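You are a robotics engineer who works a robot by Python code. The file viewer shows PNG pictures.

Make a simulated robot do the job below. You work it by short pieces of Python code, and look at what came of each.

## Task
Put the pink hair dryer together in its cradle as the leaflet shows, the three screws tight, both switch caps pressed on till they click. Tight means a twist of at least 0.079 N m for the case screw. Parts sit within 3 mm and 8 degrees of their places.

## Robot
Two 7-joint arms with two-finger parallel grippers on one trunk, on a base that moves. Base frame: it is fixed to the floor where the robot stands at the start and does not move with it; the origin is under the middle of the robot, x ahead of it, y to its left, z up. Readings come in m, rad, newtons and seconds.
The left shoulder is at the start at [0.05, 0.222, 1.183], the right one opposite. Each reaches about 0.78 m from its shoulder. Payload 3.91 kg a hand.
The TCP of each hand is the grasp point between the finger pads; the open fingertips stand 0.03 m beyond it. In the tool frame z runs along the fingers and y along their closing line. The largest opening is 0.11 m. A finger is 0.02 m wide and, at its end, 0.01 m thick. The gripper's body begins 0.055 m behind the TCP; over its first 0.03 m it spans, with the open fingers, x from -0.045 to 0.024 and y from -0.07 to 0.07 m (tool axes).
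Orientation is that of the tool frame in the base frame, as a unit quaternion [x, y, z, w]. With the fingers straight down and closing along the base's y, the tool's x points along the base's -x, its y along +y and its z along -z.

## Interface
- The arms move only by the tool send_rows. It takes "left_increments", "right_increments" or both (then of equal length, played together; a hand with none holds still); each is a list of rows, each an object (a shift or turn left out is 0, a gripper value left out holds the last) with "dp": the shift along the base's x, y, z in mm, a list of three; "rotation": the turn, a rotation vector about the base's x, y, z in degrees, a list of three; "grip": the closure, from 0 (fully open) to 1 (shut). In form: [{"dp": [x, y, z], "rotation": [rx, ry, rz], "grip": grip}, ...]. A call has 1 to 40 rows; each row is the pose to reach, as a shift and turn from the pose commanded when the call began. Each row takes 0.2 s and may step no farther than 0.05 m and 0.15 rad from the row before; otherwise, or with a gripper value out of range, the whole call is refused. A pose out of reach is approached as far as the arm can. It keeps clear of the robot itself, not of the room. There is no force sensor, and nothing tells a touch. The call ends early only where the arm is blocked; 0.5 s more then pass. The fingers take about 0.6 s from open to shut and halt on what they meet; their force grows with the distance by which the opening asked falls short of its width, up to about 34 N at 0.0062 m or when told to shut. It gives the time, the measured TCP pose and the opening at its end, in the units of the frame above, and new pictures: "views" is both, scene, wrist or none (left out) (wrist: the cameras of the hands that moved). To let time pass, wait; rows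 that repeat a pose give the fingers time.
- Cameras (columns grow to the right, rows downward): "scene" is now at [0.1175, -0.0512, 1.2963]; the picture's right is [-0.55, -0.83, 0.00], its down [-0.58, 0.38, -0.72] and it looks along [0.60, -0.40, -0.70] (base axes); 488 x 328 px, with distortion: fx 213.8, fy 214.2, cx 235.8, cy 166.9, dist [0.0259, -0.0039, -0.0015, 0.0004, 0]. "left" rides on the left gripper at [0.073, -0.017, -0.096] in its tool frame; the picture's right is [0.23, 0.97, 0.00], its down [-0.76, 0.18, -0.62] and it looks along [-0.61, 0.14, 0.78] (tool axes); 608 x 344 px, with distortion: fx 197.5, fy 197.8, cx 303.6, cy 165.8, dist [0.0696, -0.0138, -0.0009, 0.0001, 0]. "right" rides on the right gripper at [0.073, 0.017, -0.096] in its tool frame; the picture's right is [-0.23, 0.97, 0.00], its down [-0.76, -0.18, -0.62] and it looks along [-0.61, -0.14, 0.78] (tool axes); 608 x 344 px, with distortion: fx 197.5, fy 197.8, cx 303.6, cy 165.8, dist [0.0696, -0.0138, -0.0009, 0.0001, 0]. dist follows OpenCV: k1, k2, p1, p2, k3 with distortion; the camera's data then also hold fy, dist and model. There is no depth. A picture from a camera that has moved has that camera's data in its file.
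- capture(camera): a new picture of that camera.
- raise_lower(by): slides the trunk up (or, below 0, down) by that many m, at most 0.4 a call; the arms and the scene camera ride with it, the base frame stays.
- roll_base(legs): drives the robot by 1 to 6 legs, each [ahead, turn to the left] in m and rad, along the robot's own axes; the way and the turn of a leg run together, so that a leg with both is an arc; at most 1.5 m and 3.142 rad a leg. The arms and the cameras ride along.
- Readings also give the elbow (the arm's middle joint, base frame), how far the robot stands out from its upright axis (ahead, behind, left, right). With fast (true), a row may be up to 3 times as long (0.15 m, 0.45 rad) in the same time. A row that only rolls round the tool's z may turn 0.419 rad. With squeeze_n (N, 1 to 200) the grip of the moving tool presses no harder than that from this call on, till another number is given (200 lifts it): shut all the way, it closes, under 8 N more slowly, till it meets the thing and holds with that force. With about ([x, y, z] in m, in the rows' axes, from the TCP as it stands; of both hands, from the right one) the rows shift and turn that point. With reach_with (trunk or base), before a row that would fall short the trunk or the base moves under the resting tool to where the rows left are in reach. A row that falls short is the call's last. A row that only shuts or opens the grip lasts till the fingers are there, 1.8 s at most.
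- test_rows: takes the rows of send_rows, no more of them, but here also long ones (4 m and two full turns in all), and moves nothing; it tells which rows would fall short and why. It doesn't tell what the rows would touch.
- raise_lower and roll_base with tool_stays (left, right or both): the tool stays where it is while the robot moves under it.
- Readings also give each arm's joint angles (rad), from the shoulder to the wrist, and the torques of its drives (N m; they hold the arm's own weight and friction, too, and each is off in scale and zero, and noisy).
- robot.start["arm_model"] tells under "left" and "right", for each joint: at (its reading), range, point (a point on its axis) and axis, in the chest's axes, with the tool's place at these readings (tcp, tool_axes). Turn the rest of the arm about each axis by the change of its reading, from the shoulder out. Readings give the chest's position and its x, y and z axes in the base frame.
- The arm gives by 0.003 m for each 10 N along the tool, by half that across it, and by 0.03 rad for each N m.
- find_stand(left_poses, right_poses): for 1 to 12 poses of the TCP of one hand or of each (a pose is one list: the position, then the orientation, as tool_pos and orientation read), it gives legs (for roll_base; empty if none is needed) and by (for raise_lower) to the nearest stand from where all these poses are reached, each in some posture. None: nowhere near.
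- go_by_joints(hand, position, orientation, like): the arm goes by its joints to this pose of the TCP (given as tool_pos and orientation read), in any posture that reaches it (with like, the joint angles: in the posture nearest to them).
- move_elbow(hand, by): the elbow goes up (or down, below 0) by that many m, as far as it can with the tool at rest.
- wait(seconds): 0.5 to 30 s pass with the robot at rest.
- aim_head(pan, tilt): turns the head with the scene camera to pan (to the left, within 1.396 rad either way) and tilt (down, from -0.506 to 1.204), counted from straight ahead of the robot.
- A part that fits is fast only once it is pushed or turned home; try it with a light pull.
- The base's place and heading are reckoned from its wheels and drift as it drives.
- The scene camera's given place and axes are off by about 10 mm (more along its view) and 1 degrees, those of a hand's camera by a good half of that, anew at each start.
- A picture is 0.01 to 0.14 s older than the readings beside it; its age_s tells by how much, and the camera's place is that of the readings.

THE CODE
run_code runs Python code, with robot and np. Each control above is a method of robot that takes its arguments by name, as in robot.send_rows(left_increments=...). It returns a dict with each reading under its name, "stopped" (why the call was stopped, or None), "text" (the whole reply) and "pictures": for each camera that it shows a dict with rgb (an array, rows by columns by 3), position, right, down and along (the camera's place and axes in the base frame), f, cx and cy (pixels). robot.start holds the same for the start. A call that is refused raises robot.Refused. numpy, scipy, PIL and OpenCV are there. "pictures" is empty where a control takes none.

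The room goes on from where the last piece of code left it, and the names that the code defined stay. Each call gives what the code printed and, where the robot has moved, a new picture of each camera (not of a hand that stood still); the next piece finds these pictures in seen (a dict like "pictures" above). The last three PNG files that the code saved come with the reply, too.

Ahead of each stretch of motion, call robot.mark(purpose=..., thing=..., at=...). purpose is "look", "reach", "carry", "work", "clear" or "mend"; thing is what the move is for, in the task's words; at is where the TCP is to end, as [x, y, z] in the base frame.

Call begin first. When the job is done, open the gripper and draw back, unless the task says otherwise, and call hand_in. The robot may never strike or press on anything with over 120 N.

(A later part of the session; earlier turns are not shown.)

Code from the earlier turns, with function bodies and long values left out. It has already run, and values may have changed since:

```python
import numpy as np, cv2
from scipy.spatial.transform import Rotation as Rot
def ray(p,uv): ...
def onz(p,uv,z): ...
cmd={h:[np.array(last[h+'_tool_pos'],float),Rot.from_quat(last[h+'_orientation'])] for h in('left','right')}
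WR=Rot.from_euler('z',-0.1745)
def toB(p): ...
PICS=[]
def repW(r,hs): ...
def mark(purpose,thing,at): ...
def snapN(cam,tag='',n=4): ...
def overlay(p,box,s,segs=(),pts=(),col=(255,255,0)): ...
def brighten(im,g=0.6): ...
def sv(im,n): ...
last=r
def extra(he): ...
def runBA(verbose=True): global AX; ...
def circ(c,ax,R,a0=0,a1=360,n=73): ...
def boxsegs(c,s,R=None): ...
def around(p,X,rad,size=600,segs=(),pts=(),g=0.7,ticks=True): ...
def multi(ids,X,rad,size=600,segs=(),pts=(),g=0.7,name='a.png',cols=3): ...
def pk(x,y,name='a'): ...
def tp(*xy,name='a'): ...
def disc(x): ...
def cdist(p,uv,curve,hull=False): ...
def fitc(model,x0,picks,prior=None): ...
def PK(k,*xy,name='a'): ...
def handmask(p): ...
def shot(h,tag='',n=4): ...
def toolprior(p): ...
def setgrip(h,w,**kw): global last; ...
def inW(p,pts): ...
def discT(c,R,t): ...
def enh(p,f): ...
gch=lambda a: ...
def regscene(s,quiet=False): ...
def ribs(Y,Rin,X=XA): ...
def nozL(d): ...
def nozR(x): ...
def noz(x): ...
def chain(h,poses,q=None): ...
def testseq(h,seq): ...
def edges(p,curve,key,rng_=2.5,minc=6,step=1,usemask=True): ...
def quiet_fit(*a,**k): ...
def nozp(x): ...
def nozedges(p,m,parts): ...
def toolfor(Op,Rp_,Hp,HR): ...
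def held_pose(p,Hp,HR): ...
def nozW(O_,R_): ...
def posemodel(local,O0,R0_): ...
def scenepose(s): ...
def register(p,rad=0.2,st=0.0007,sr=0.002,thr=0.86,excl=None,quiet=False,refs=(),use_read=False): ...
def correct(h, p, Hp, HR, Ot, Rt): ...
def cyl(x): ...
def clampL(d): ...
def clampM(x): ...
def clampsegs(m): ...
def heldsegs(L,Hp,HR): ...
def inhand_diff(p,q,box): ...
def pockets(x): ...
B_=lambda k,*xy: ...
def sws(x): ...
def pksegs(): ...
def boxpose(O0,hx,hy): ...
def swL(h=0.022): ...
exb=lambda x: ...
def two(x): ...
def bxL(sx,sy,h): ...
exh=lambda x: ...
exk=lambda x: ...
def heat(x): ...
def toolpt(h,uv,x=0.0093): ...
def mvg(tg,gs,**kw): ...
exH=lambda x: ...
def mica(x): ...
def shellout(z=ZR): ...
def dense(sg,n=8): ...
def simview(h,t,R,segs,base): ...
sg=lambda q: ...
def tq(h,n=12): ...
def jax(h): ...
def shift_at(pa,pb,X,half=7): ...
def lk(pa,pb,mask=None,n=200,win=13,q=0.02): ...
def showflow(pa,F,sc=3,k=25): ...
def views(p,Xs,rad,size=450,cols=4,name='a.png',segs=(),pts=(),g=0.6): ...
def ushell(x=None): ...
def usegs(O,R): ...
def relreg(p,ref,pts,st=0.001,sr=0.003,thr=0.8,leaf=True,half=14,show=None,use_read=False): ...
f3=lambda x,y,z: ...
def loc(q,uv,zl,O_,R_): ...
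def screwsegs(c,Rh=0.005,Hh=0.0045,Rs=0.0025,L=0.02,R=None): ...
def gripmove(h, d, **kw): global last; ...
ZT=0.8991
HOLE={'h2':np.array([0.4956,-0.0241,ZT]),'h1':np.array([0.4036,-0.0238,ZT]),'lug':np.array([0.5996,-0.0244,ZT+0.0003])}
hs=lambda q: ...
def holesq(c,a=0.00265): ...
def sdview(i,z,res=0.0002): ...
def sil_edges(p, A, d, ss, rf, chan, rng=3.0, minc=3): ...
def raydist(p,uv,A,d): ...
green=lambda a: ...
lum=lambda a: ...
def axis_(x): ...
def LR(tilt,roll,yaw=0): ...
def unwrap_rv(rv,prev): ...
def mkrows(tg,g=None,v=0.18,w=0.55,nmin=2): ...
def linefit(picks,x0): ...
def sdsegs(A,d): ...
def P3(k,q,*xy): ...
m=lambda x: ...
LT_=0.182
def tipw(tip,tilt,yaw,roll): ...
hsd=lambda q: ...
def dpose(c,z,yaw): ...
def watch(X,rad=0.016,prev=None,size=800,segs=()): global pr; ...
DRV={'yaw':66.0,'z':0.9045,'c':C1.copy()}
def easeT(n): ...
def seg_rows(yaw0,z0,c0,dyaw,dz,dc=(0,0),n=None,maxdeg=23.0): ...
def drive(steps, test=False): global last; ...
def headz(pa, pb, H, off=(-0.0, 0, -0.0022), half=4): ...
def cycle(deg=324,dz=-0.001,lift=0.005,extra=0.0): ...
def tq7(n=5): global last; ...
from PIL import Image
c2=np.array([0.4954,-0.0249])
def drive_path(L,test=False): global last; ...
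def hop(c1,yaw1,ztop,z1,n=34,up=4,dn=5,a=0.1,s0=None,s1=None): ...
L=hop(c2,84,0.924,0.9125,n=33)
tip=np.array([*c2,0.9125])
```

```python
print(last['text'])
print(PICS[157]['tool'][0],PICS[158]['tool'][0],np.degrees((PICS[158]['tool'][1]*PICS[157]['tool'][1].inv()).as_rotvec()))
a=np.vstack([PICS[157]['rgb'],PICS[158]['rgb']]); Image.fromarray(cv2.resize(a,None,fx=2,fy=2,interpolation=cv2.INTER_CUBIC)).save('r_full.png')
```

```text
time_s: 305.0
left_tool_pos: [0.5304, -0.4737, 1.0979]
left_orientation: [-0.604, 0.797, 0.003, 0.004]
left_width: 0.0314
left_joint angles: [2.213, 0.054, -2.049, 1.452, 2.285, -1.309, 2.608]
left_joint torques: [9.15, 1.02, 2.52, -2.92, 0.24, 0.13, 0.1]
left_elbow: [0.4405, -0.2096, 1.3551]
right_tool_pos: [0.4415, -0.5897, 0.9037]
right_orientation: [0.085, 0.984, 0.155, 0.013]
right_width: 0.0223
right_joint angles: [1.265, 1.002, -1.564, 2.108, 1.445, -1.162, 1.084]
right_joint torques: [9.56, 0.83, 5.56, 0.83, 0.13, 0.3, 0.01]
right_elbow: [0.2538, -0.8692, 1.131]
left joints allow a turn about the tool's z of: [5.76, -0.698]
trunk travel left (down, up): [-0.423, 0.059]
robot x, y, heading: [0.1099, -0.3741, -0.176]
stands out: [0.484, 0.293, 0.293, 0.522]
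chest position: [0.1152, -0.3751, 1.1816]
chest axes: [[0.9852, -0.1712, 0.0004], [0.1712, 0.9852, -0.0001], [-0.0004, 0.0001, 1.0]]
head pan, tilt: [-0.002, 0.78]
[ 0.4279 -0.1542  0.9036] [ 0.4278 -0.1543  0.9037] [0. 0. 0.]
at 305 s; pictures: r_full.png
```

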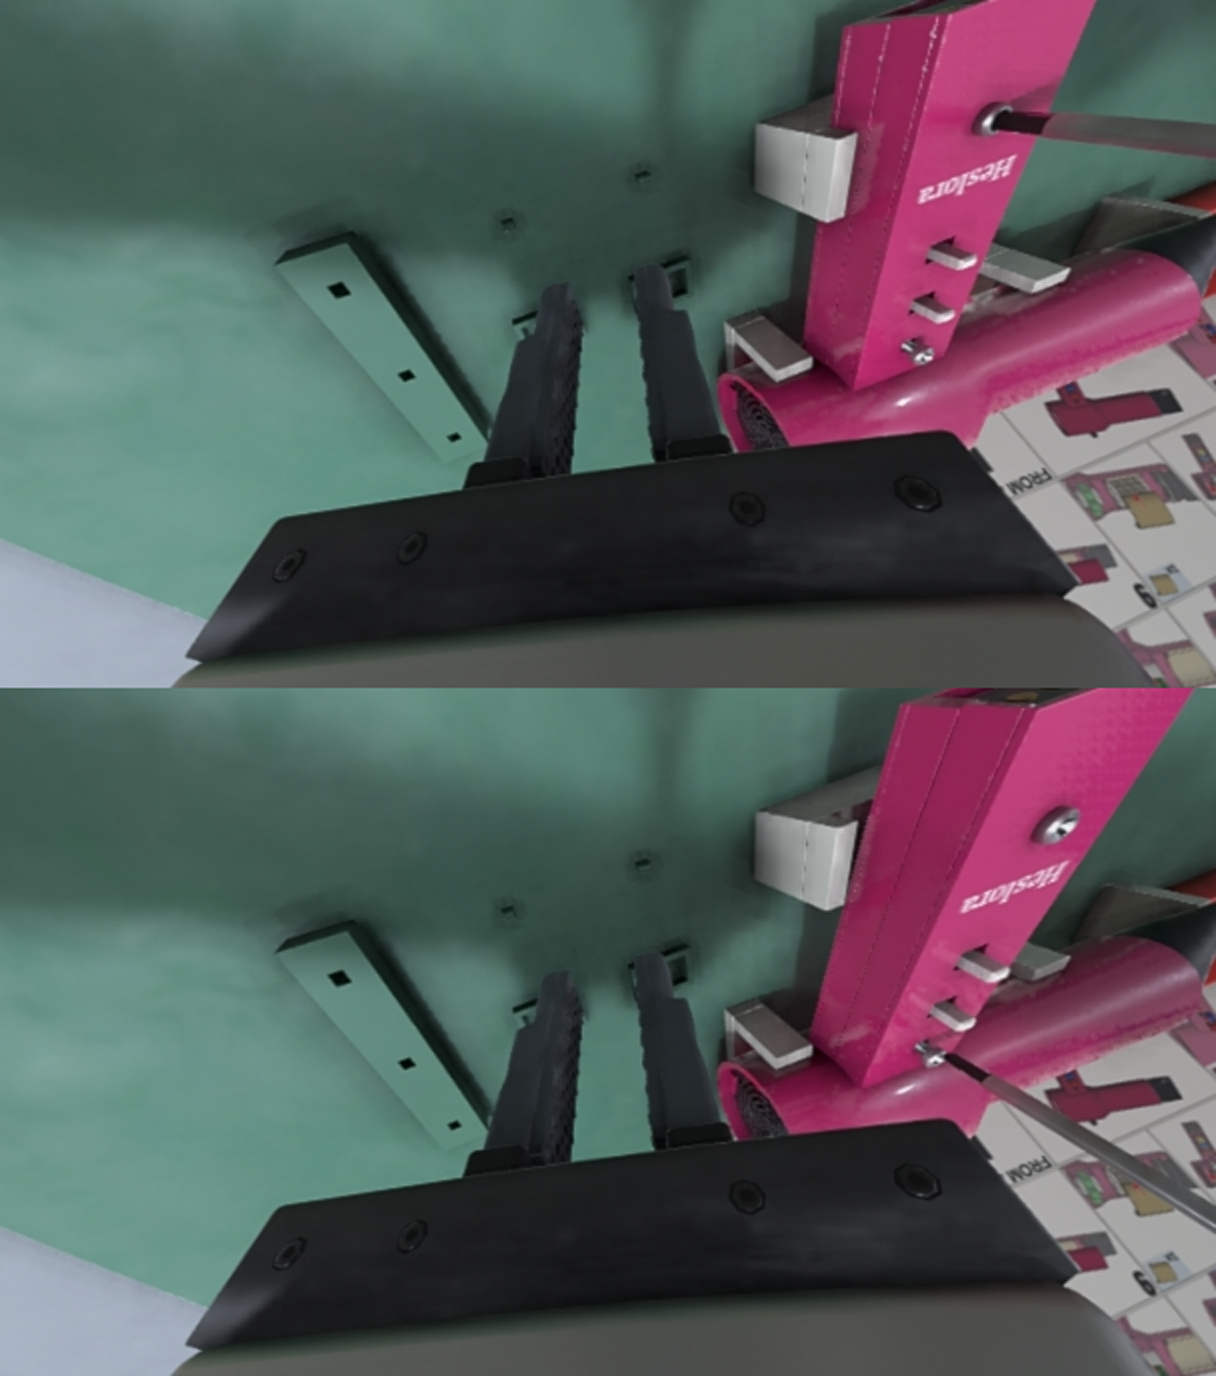

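```python
pl=shot('left','after lift'); ps=snapN('scene','after lift')
print([(i,PICS[i]['cam'],PICS[i].get('tag')) for i in range(125,max(PICS)+1) if i in PICS] if isinstance(PICS,dict) else [(p['id'],p['cam'],p.get('tag')) for p in PICS[125:]])
```

```text
pic 159 left after lift
pic 160 scene after lift
[(125, 'right', 'screw 2 deep'), (126, 'right', 'screw 2 let go'), (127, 'right', 'at screw 1'), (128, 'right', 'screw 1 gripped'), (129, 'right', 'screw 1 hover'), (130, 'right', 'screw 1 entering'), (131, 'right', 'screw 1 let go'), (132, 'right', 'at screw 3'), (133, 'right', 'screw 3 gripped'), (134, 'right', 'screw 3 hover'), (135, 'right', 'screw 3 hover 2'), (136, 'right', 'screw 3 entering'), (137, 'right', 'screw 3 let go'), (138, 'right', 'watch screws'), (139, 'left', 'over screwdriver'), (140, 'left', 'at screwdriver'), (141, 'scene', 'at screwdriver'), (142, 'left', 'screwdriver gripped'), (143, 'left', 'screwdriver lifted'), (144, 'left', 'driver over h1'), (145, 'right', 'watch h1'), (146, 'right', 'watch'), (147, 'left', 'driver in h1'), (148, 'right', 'watch'), (149, 'left', 'after stroke'), (150, 'right', 'watch'), (151, 'right', 'watch'), (152, 'right', 'watch'), (153, 'right', 'watch'), (154, 'right', 'watch'), (155, 'right', 'watch'), (156, 'left', 'h1 tight'), (157, 'right', 'h2 before'), (158, 'right', 'watch'), (159, 'left', 'after lift'), (160, 'scene', 'after lift')]
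at 305 s; pictures: none, as the robot has not moved
```

```python
def crop(i,box,s,name,g=0.8,segs=(),pts=()):
    q=dict(PICS[i]); q['rgb']=brighten(q['rgb'],g); im=overlay(q,box,s,segs,pts); sv(im,name); CROP[name[0]]=(PICS[i],box,s); return im
CROP={}
def ck(x,y,name):
    p,box,s=CROP[name]; return p,(box[0]+(x+.5)/s-.5,box[1]+(y+.5)/s-.5)
crop(160,(140,140,320,270),8,'a.png')
crop(159,(200,0,420,150),7,'b.png')
crop(158,(340,0,608,240),5,'c.png')
```

```text
at 305 s; pictures: a.png, b.png, c.png
```

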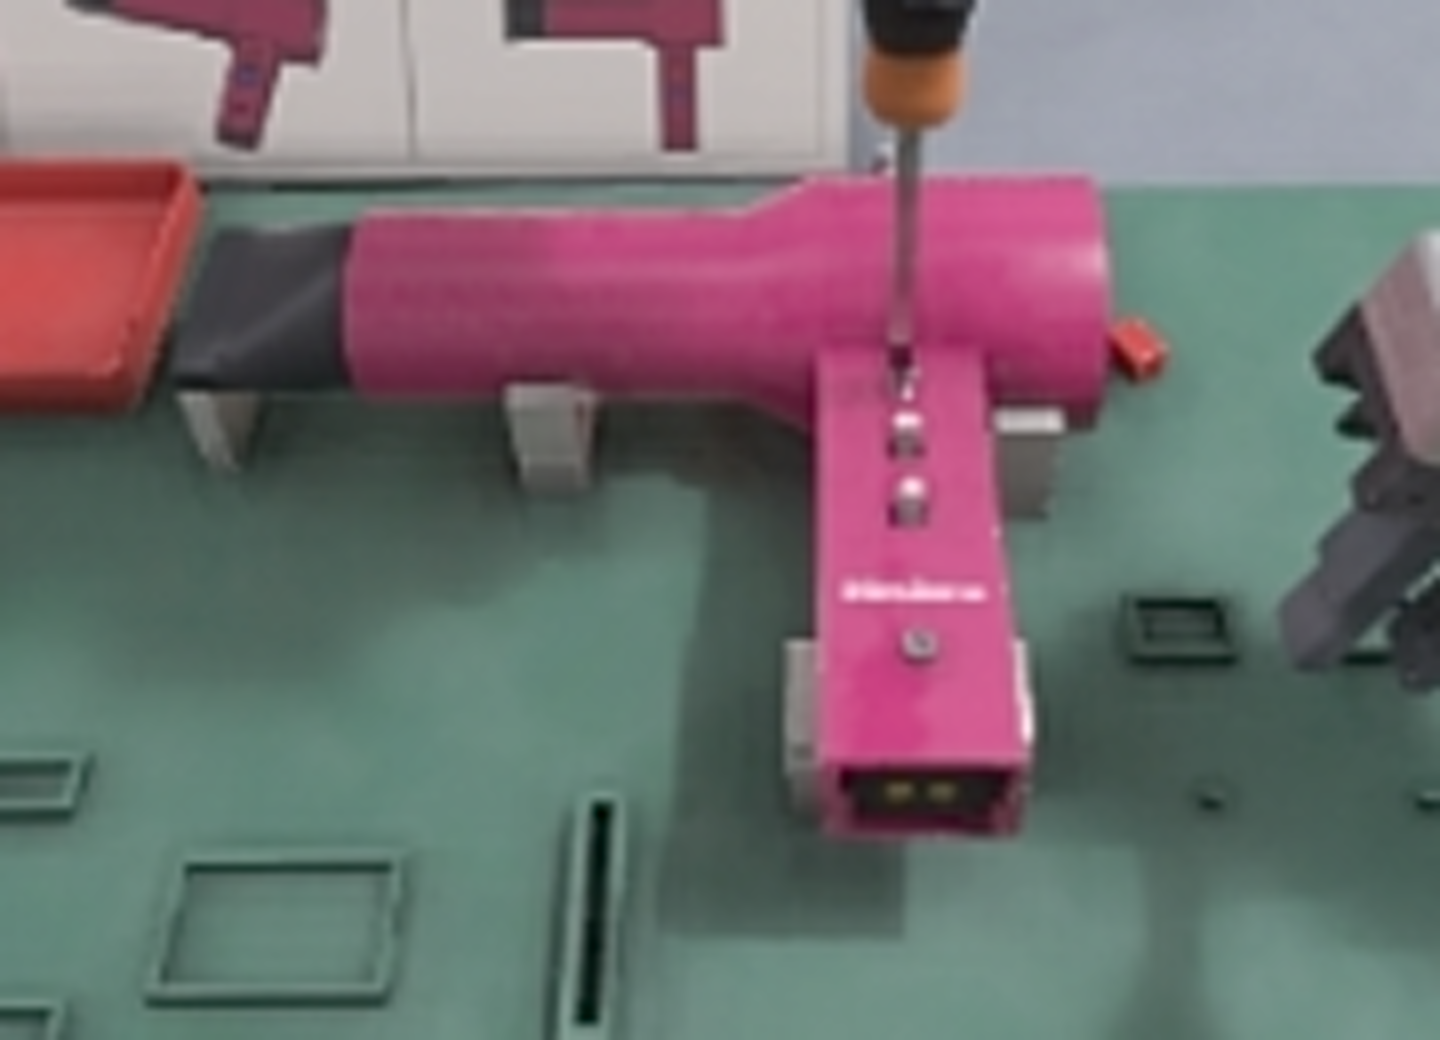

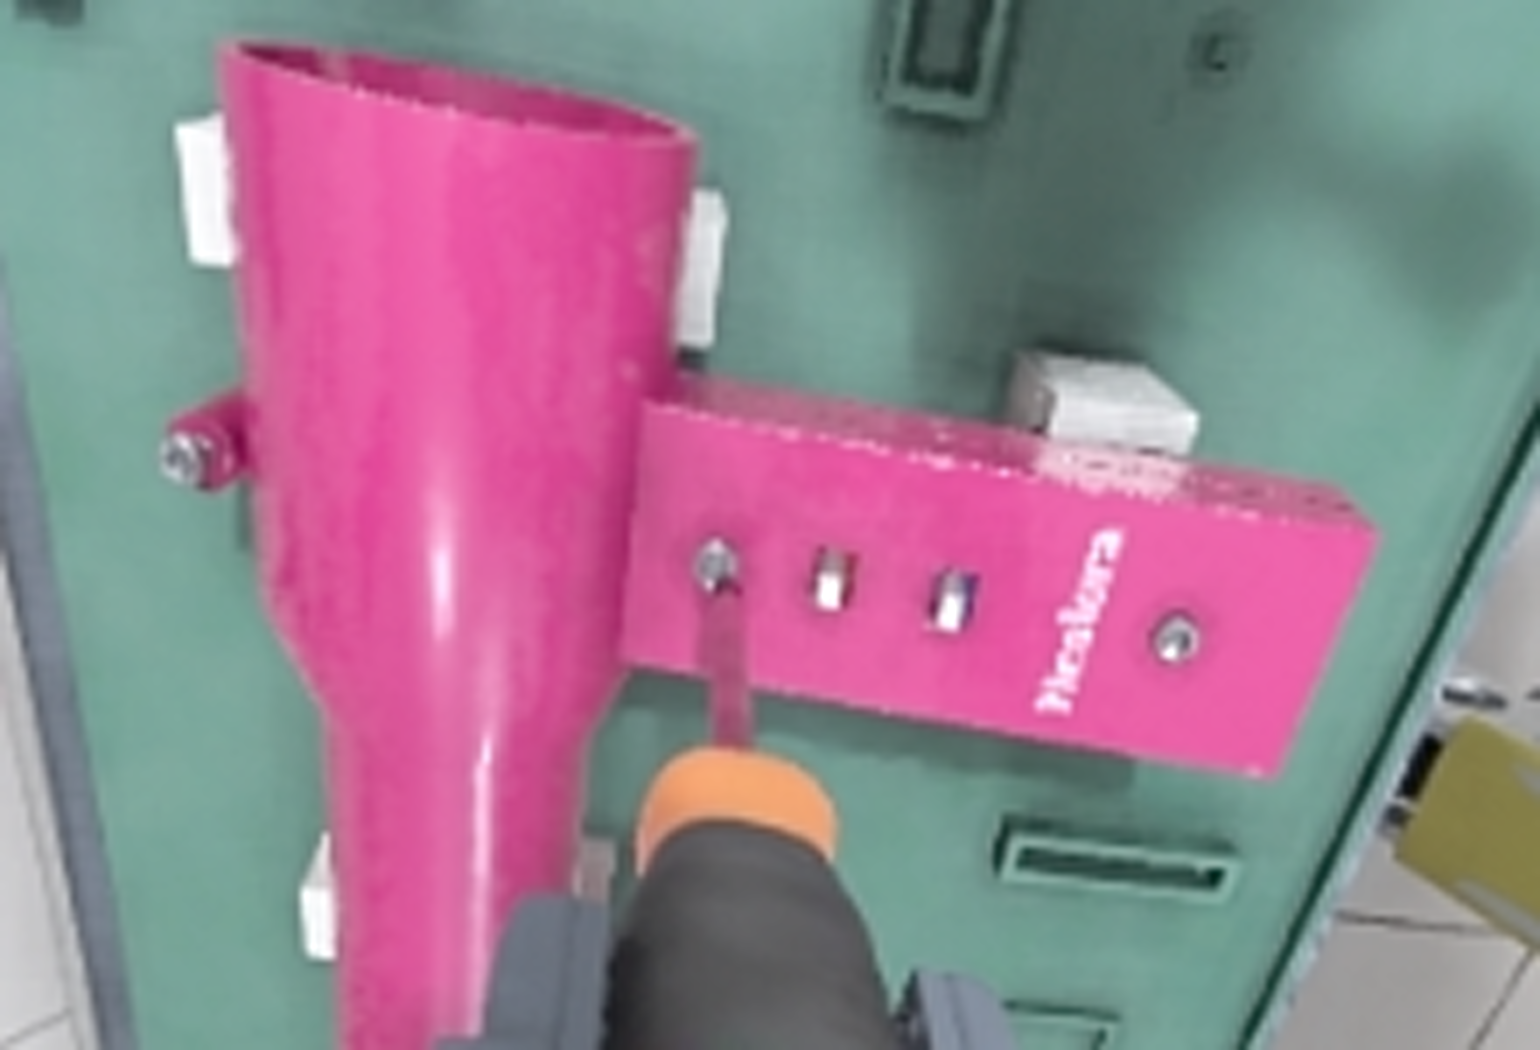

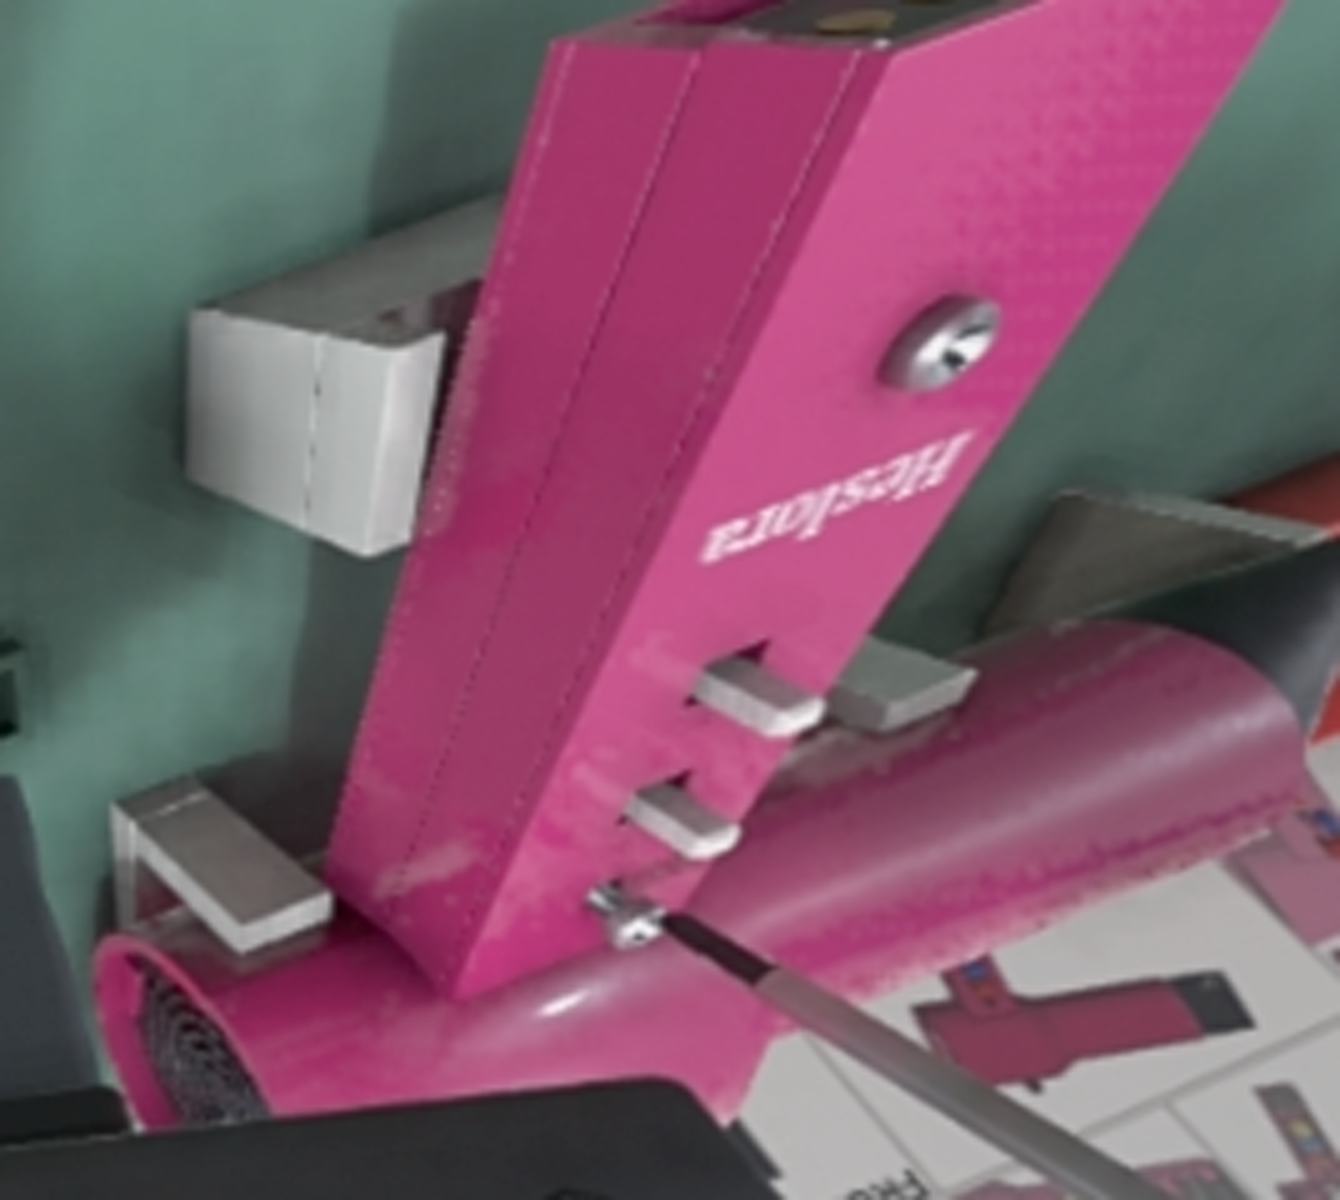

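```python
register(PICS[159],rad=0.3,use_read=True)
print([ (i,PICS[i].get('tag')) for i in PICS if PICS[i]['cam']=='scene'])
hb=boxsegs((0.44,-0.024,0.8831),(0.15,0.048,0.032))
crop(157,(340,0,608,240),5,'a.png',segs=hb)
crop(141,(140,140,320,270),8,'b.png',segs=hb)
crop(144,(150,0,460,200),5,'c.png',segs=hb)
```

```text
reg 159 n 17 106 med 0.48 0.14 T-cmd mm [-0.3  -0.91  3.85] deg [ 0.46 -0.01  0.36]
Traceback (most recent call last):
  File "code183", line 2, in <module>
    print([ (i,PICS[i].get('tag')) for i in PICS if PICS[i]['cam']=='scene'])
                                                    ~~~~^^^
TypeError: list indices must be integers or slices, not dict
at 305 s; pictures: none, as the robot has not moved
```

```python
print([ (p['id'],p.get('tag')) for p in PICS if p['cam']=='scene'])
hb=boxsegs((0.44,-0.024,0.8831),(0.15,0.048,0.032))
crop(157,(340,0,608,240),5,'a.png',segs=hb)
crop(141,(140,140,320,270),8,'b.png',segs=hb)
crop(144,(150,0,460,200),5,'c.png',segs=hb)
```

```text
[(0, 'start'), (4, 'leaf'), (20, 'rear grille in'), (32, 'nozzle hover'), (79, 'now'), (106, 'after mica'), (141, 'at screwdriver'), (160, 'after lift')]
at 305 s; pictures: a.png, b.png, c.png
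```

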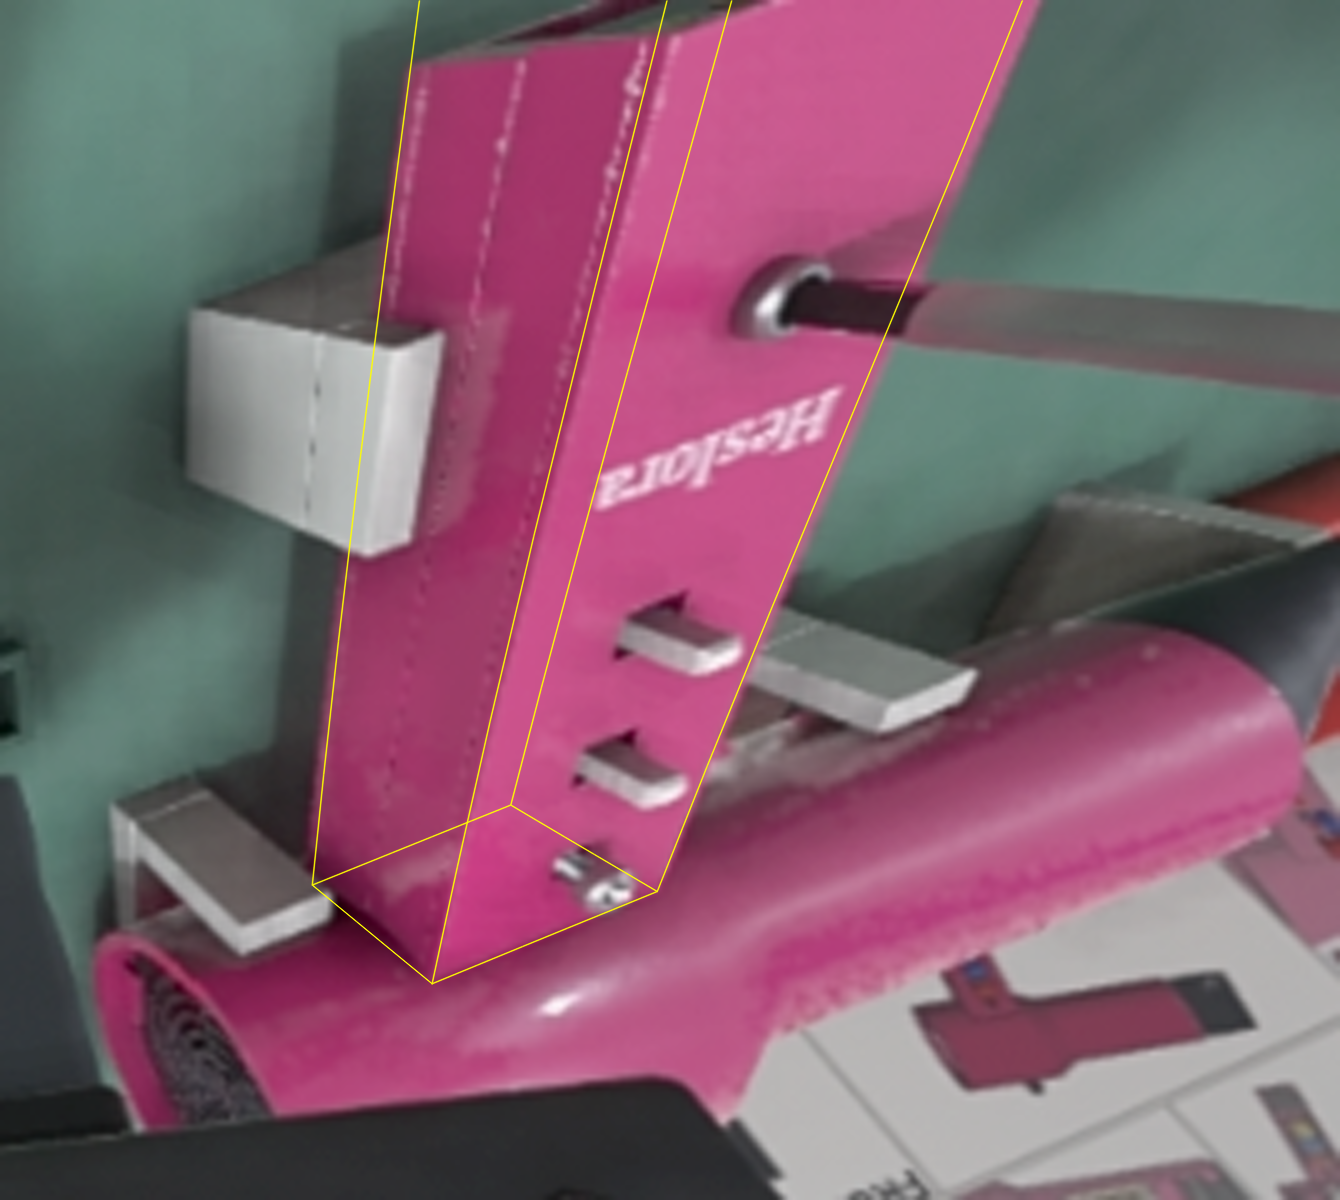

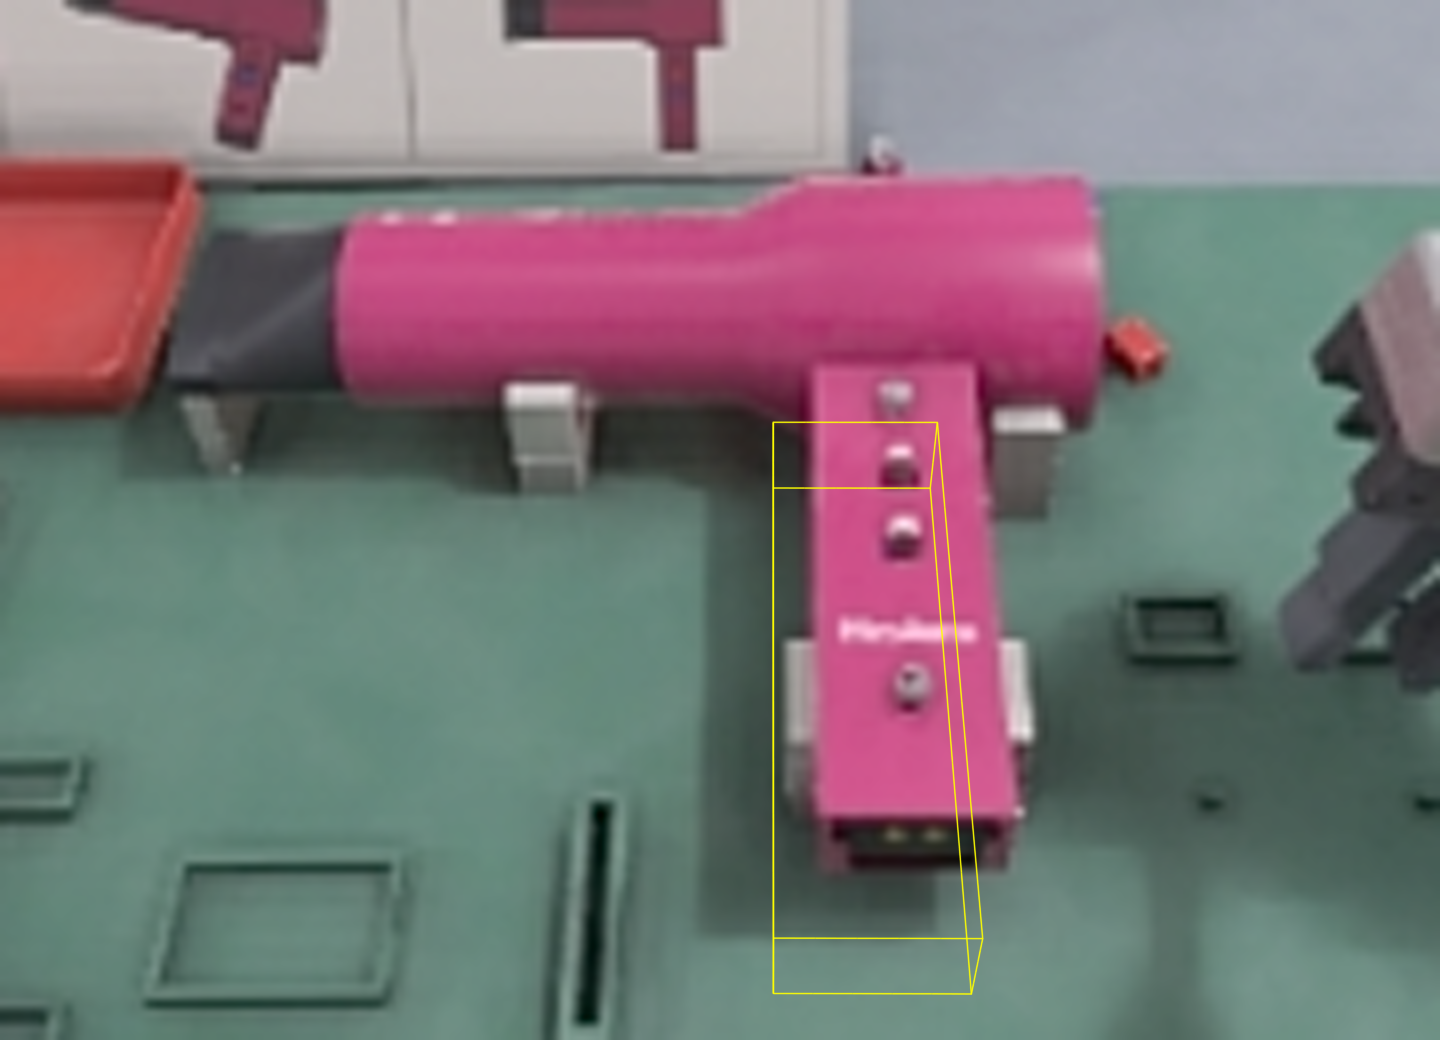

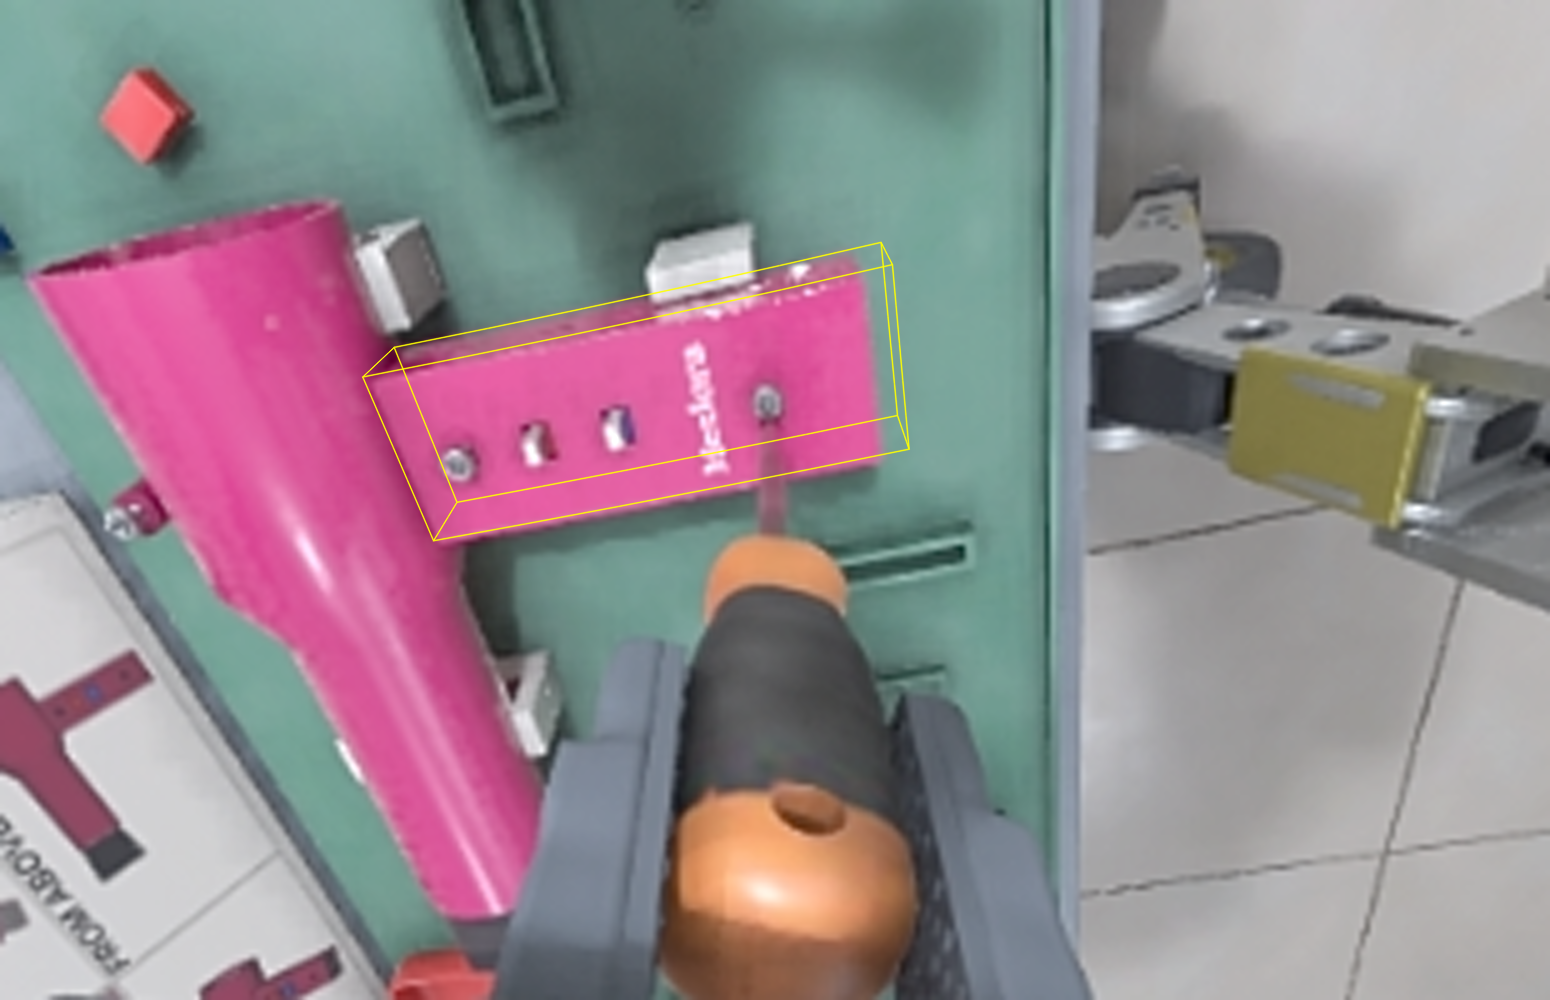

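```python
pa,pb,pl=PICS[157],PICS[158],PICS[159]
def cuv(x,y,box,s): return (box[0]+(x+.5)/s-.5,box[1]+(y+.5)/s-.5)
bR=(340,0); bL=(200,0)
def ony(p,uv,y):
    o,d=ray(p,uv); return o+d*(y-o[1])/d[1]
pts={}; picks=[]
for k,(b,a,pln) in {'H':((843,388),(975,433),'z'),'a':((597,508),(703,562),'z'),'b1':((686,596),(768,642),'z'),'b2':((614,657),(687,702),'z'),'r1':((636,732),(692,774),'z'),'r2':((573,786),(623,822),'z'),
   'seam':((523,58),(699,48),'y'),'bot':((410,66),(553,40),'y'),'top':((680,33),(890,50),'z'),'jn':((430,980),(458,998),'z'),'bt':((715,655),(797,718),'t'),'rt':((660,790),(713,840),'t')}.items():
    uv=cuv(*b,bR,5); X=onz(pa,uv,ZT) if pln=='z' else onz(pa,uv,0.9095) if pln=='t' else ony(pa,uv,-0.0478)
    pts[k]=X; picks.append((k,(pb,cuv(*a,bR,5)))); print(k,np.round(X*1e3,1))
pts['h1']=np.array([0.4034,-0.0233,0.9033]); pts['h2']=np.array([0.4954,-0.0241,0.9080]); pts['lug']=np.array([0.5988,-0.0246,0.9084])
for k,xy in {'h1':(1175,643),'h2':(714,568),'lug':(183,460),'bt':(949,611),'rt':(828,592)}.items(): picks.append((k,(pl,cuv(*xy,bL,7))))
O0=np.array([0.5515,-0.024,0.883]); loc={k:v-O0 for k,v in pts.items()}
mD=posemodel(loc,O0,Rot.identity()); xD=fitc(mD,[0,-2,0,0,6,0],picks)
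RD=Rot.from_rotvec(np.radians(xD[3:])); TD=lambda X:O0+xD[:3]/1e3+RD.apply(np.array(X)-O0)
for k in('h1','h2','lug'): print(k,np.round(TD(pts[k])*1e3,1))
hb=boxsegs((0.4445,-0.0238,0.8831),(0.141,0.048,0.032))
cyl=[circ(np.array([0.5515,-0.086,0.883]),[0,1,0],0.041),circ(np.array([0.5515,0.145,0.883]),[0,1,0],0.030)]
crop(158,(340,0,608,240),5,'a.png',segs=[TD(s) for s in hb+cyl])
crop(159,(200,0,420,150),7,'b.png',segs=[TD(s) for s in hb+cyl])
# cradle wall
for xy in [(445,334),(410,541),(395,348),(365,556),(322,333),(305,528),(190,310)]:
    uv=cuv(*xy,bR,5); print(xy,[np.round(ony(pa,uv,y)*1e3,1) for y in(-0.049,-0.057)])
```

```text
H [420.9  -3.5 899.1]
a [424.6 -38.7 899.1]
b1 [445.7 -17.8 899.1]
b2 [452.  -27.7 899.1]
r1 [469.9 -18.3 899.1]
r2 [476.7 -28.  899.1]
seam [373.4 -47.8 883.5]
bot [373.3 -47.8 866.8]
top [373.  -45.3 899.1]
jn [513.8 -48.5 899.1]
bt [448.5 -24.  909.5]
rt [472.3 -24.8 909.5]
fit [-0.32 -0.28  1.07  1.16  6.26 -0.09] sd [0.15 0.28 0.27 0.31 0.15 0.14] 
 res px [ 0.3 -0.2 -0.9 -0.7  0.4  0.1 -0.3  0.2 -0.  -0.3 -0.7  0.5 -0.6  0.9  0.3  0.1  0.8 -0.2 -2.4  1.1  0.  -0.8  0.  -0.  -0.1  0.2 -0.1  0.3 -0.4
  1.4  0.3  0.4  0.3 -0.4]
h1 [406.2 -23.9 920.4]
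h2 [498.1 -24.9 915. ]
lug [601.  -25.4 904.1]
(445, 334) [array([402.1, -49. , 880.5]), array([398.5, -57. , 888.7])]
(410, 541) [array([431.4, -49. , 880.3]), array([425.8, -57. , 888.5])]
(395, 348) [array([405. , -49. , 872.3]), array([401.2, -57. , 881. ])]
(365, 556) [array([436.7, -49. , 871.9]), array([430.8, -57. , 880.7])]
(322, 333) [array([404.9, -49. , 857.4]), array([401.2, -57. , 867.2])]
(305, 528) [array([436.3, -49. , 857.7]), array([430.4, -57. , 867.4])]
(190, 310) [array([405.7, -49. , 823.1]), array([401.8, -57. , 835.2])]
at 305 s; pictures: a.png, b.png
```

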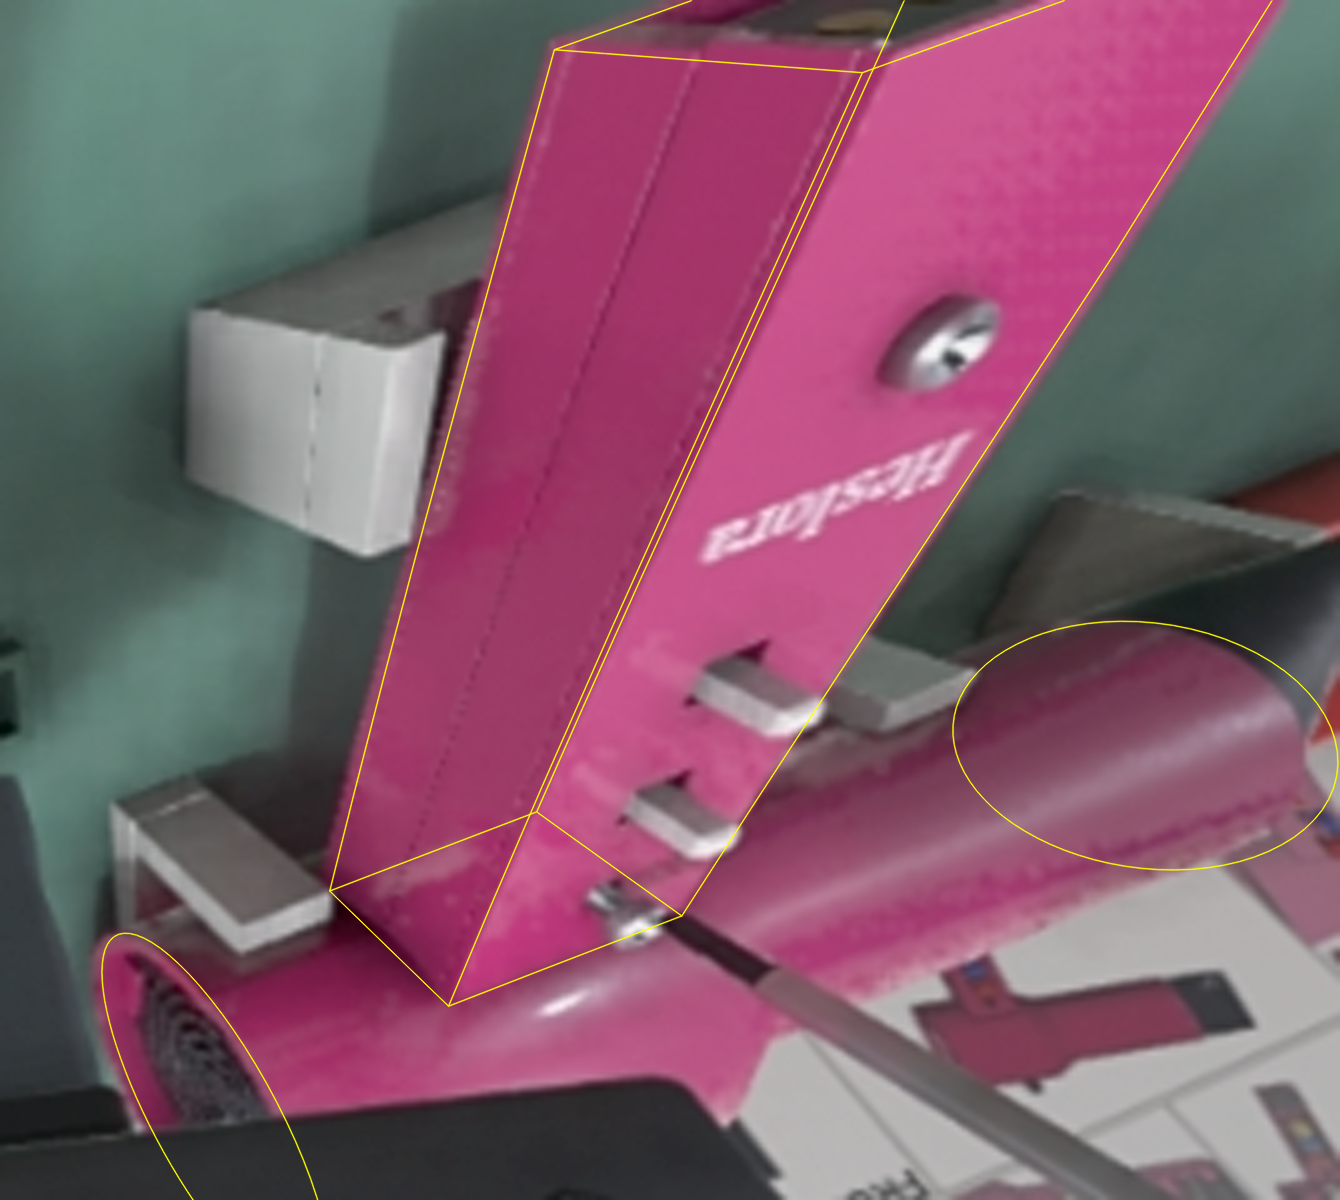

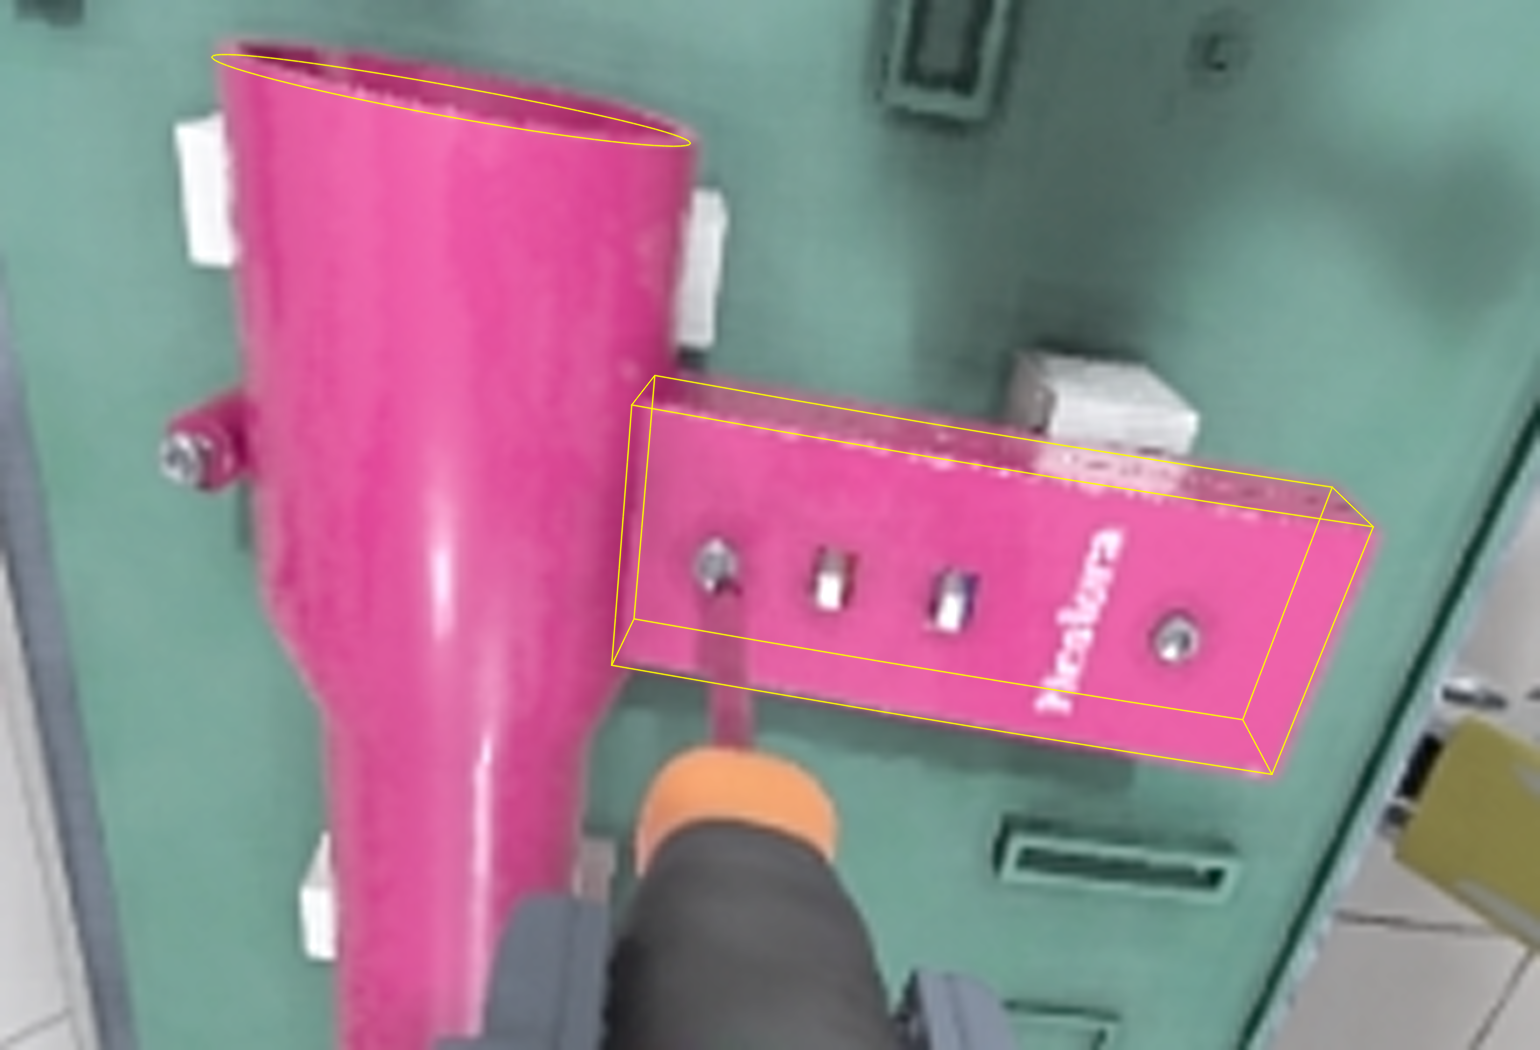

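```python
mark('mend','hair dryer (handle rode up onto its rest): lift the screwdriver clear',[*c2,0.926+LT_])
drive([(0,0.0135,{'n':6})])
i1=watch(np.array([0.46,-0.03,0.905]),0.06,prev=158,size=800)
print(last['left_joint torques'])
```

```text
t 306.6 stopped None
  left [ 0.4954 -0.0251  1.1082] err mm [-0.  -0.2  0.2] deg [ 0.41 -0.07  0.15] w 0.0314 
    q [2.224, 0.059, -2.033, 1.44, 2.293, -1.335, 2.597] tq [11.43, 3.06, 4.12, -4.38, 0.16, -0.19, 0.0]
pic 161 right watch
[11.43, 3.06, 4.12, -4.38, 0.16, -0.19, 0.0]
at 307 s; pictures: scene, left, a.png
```

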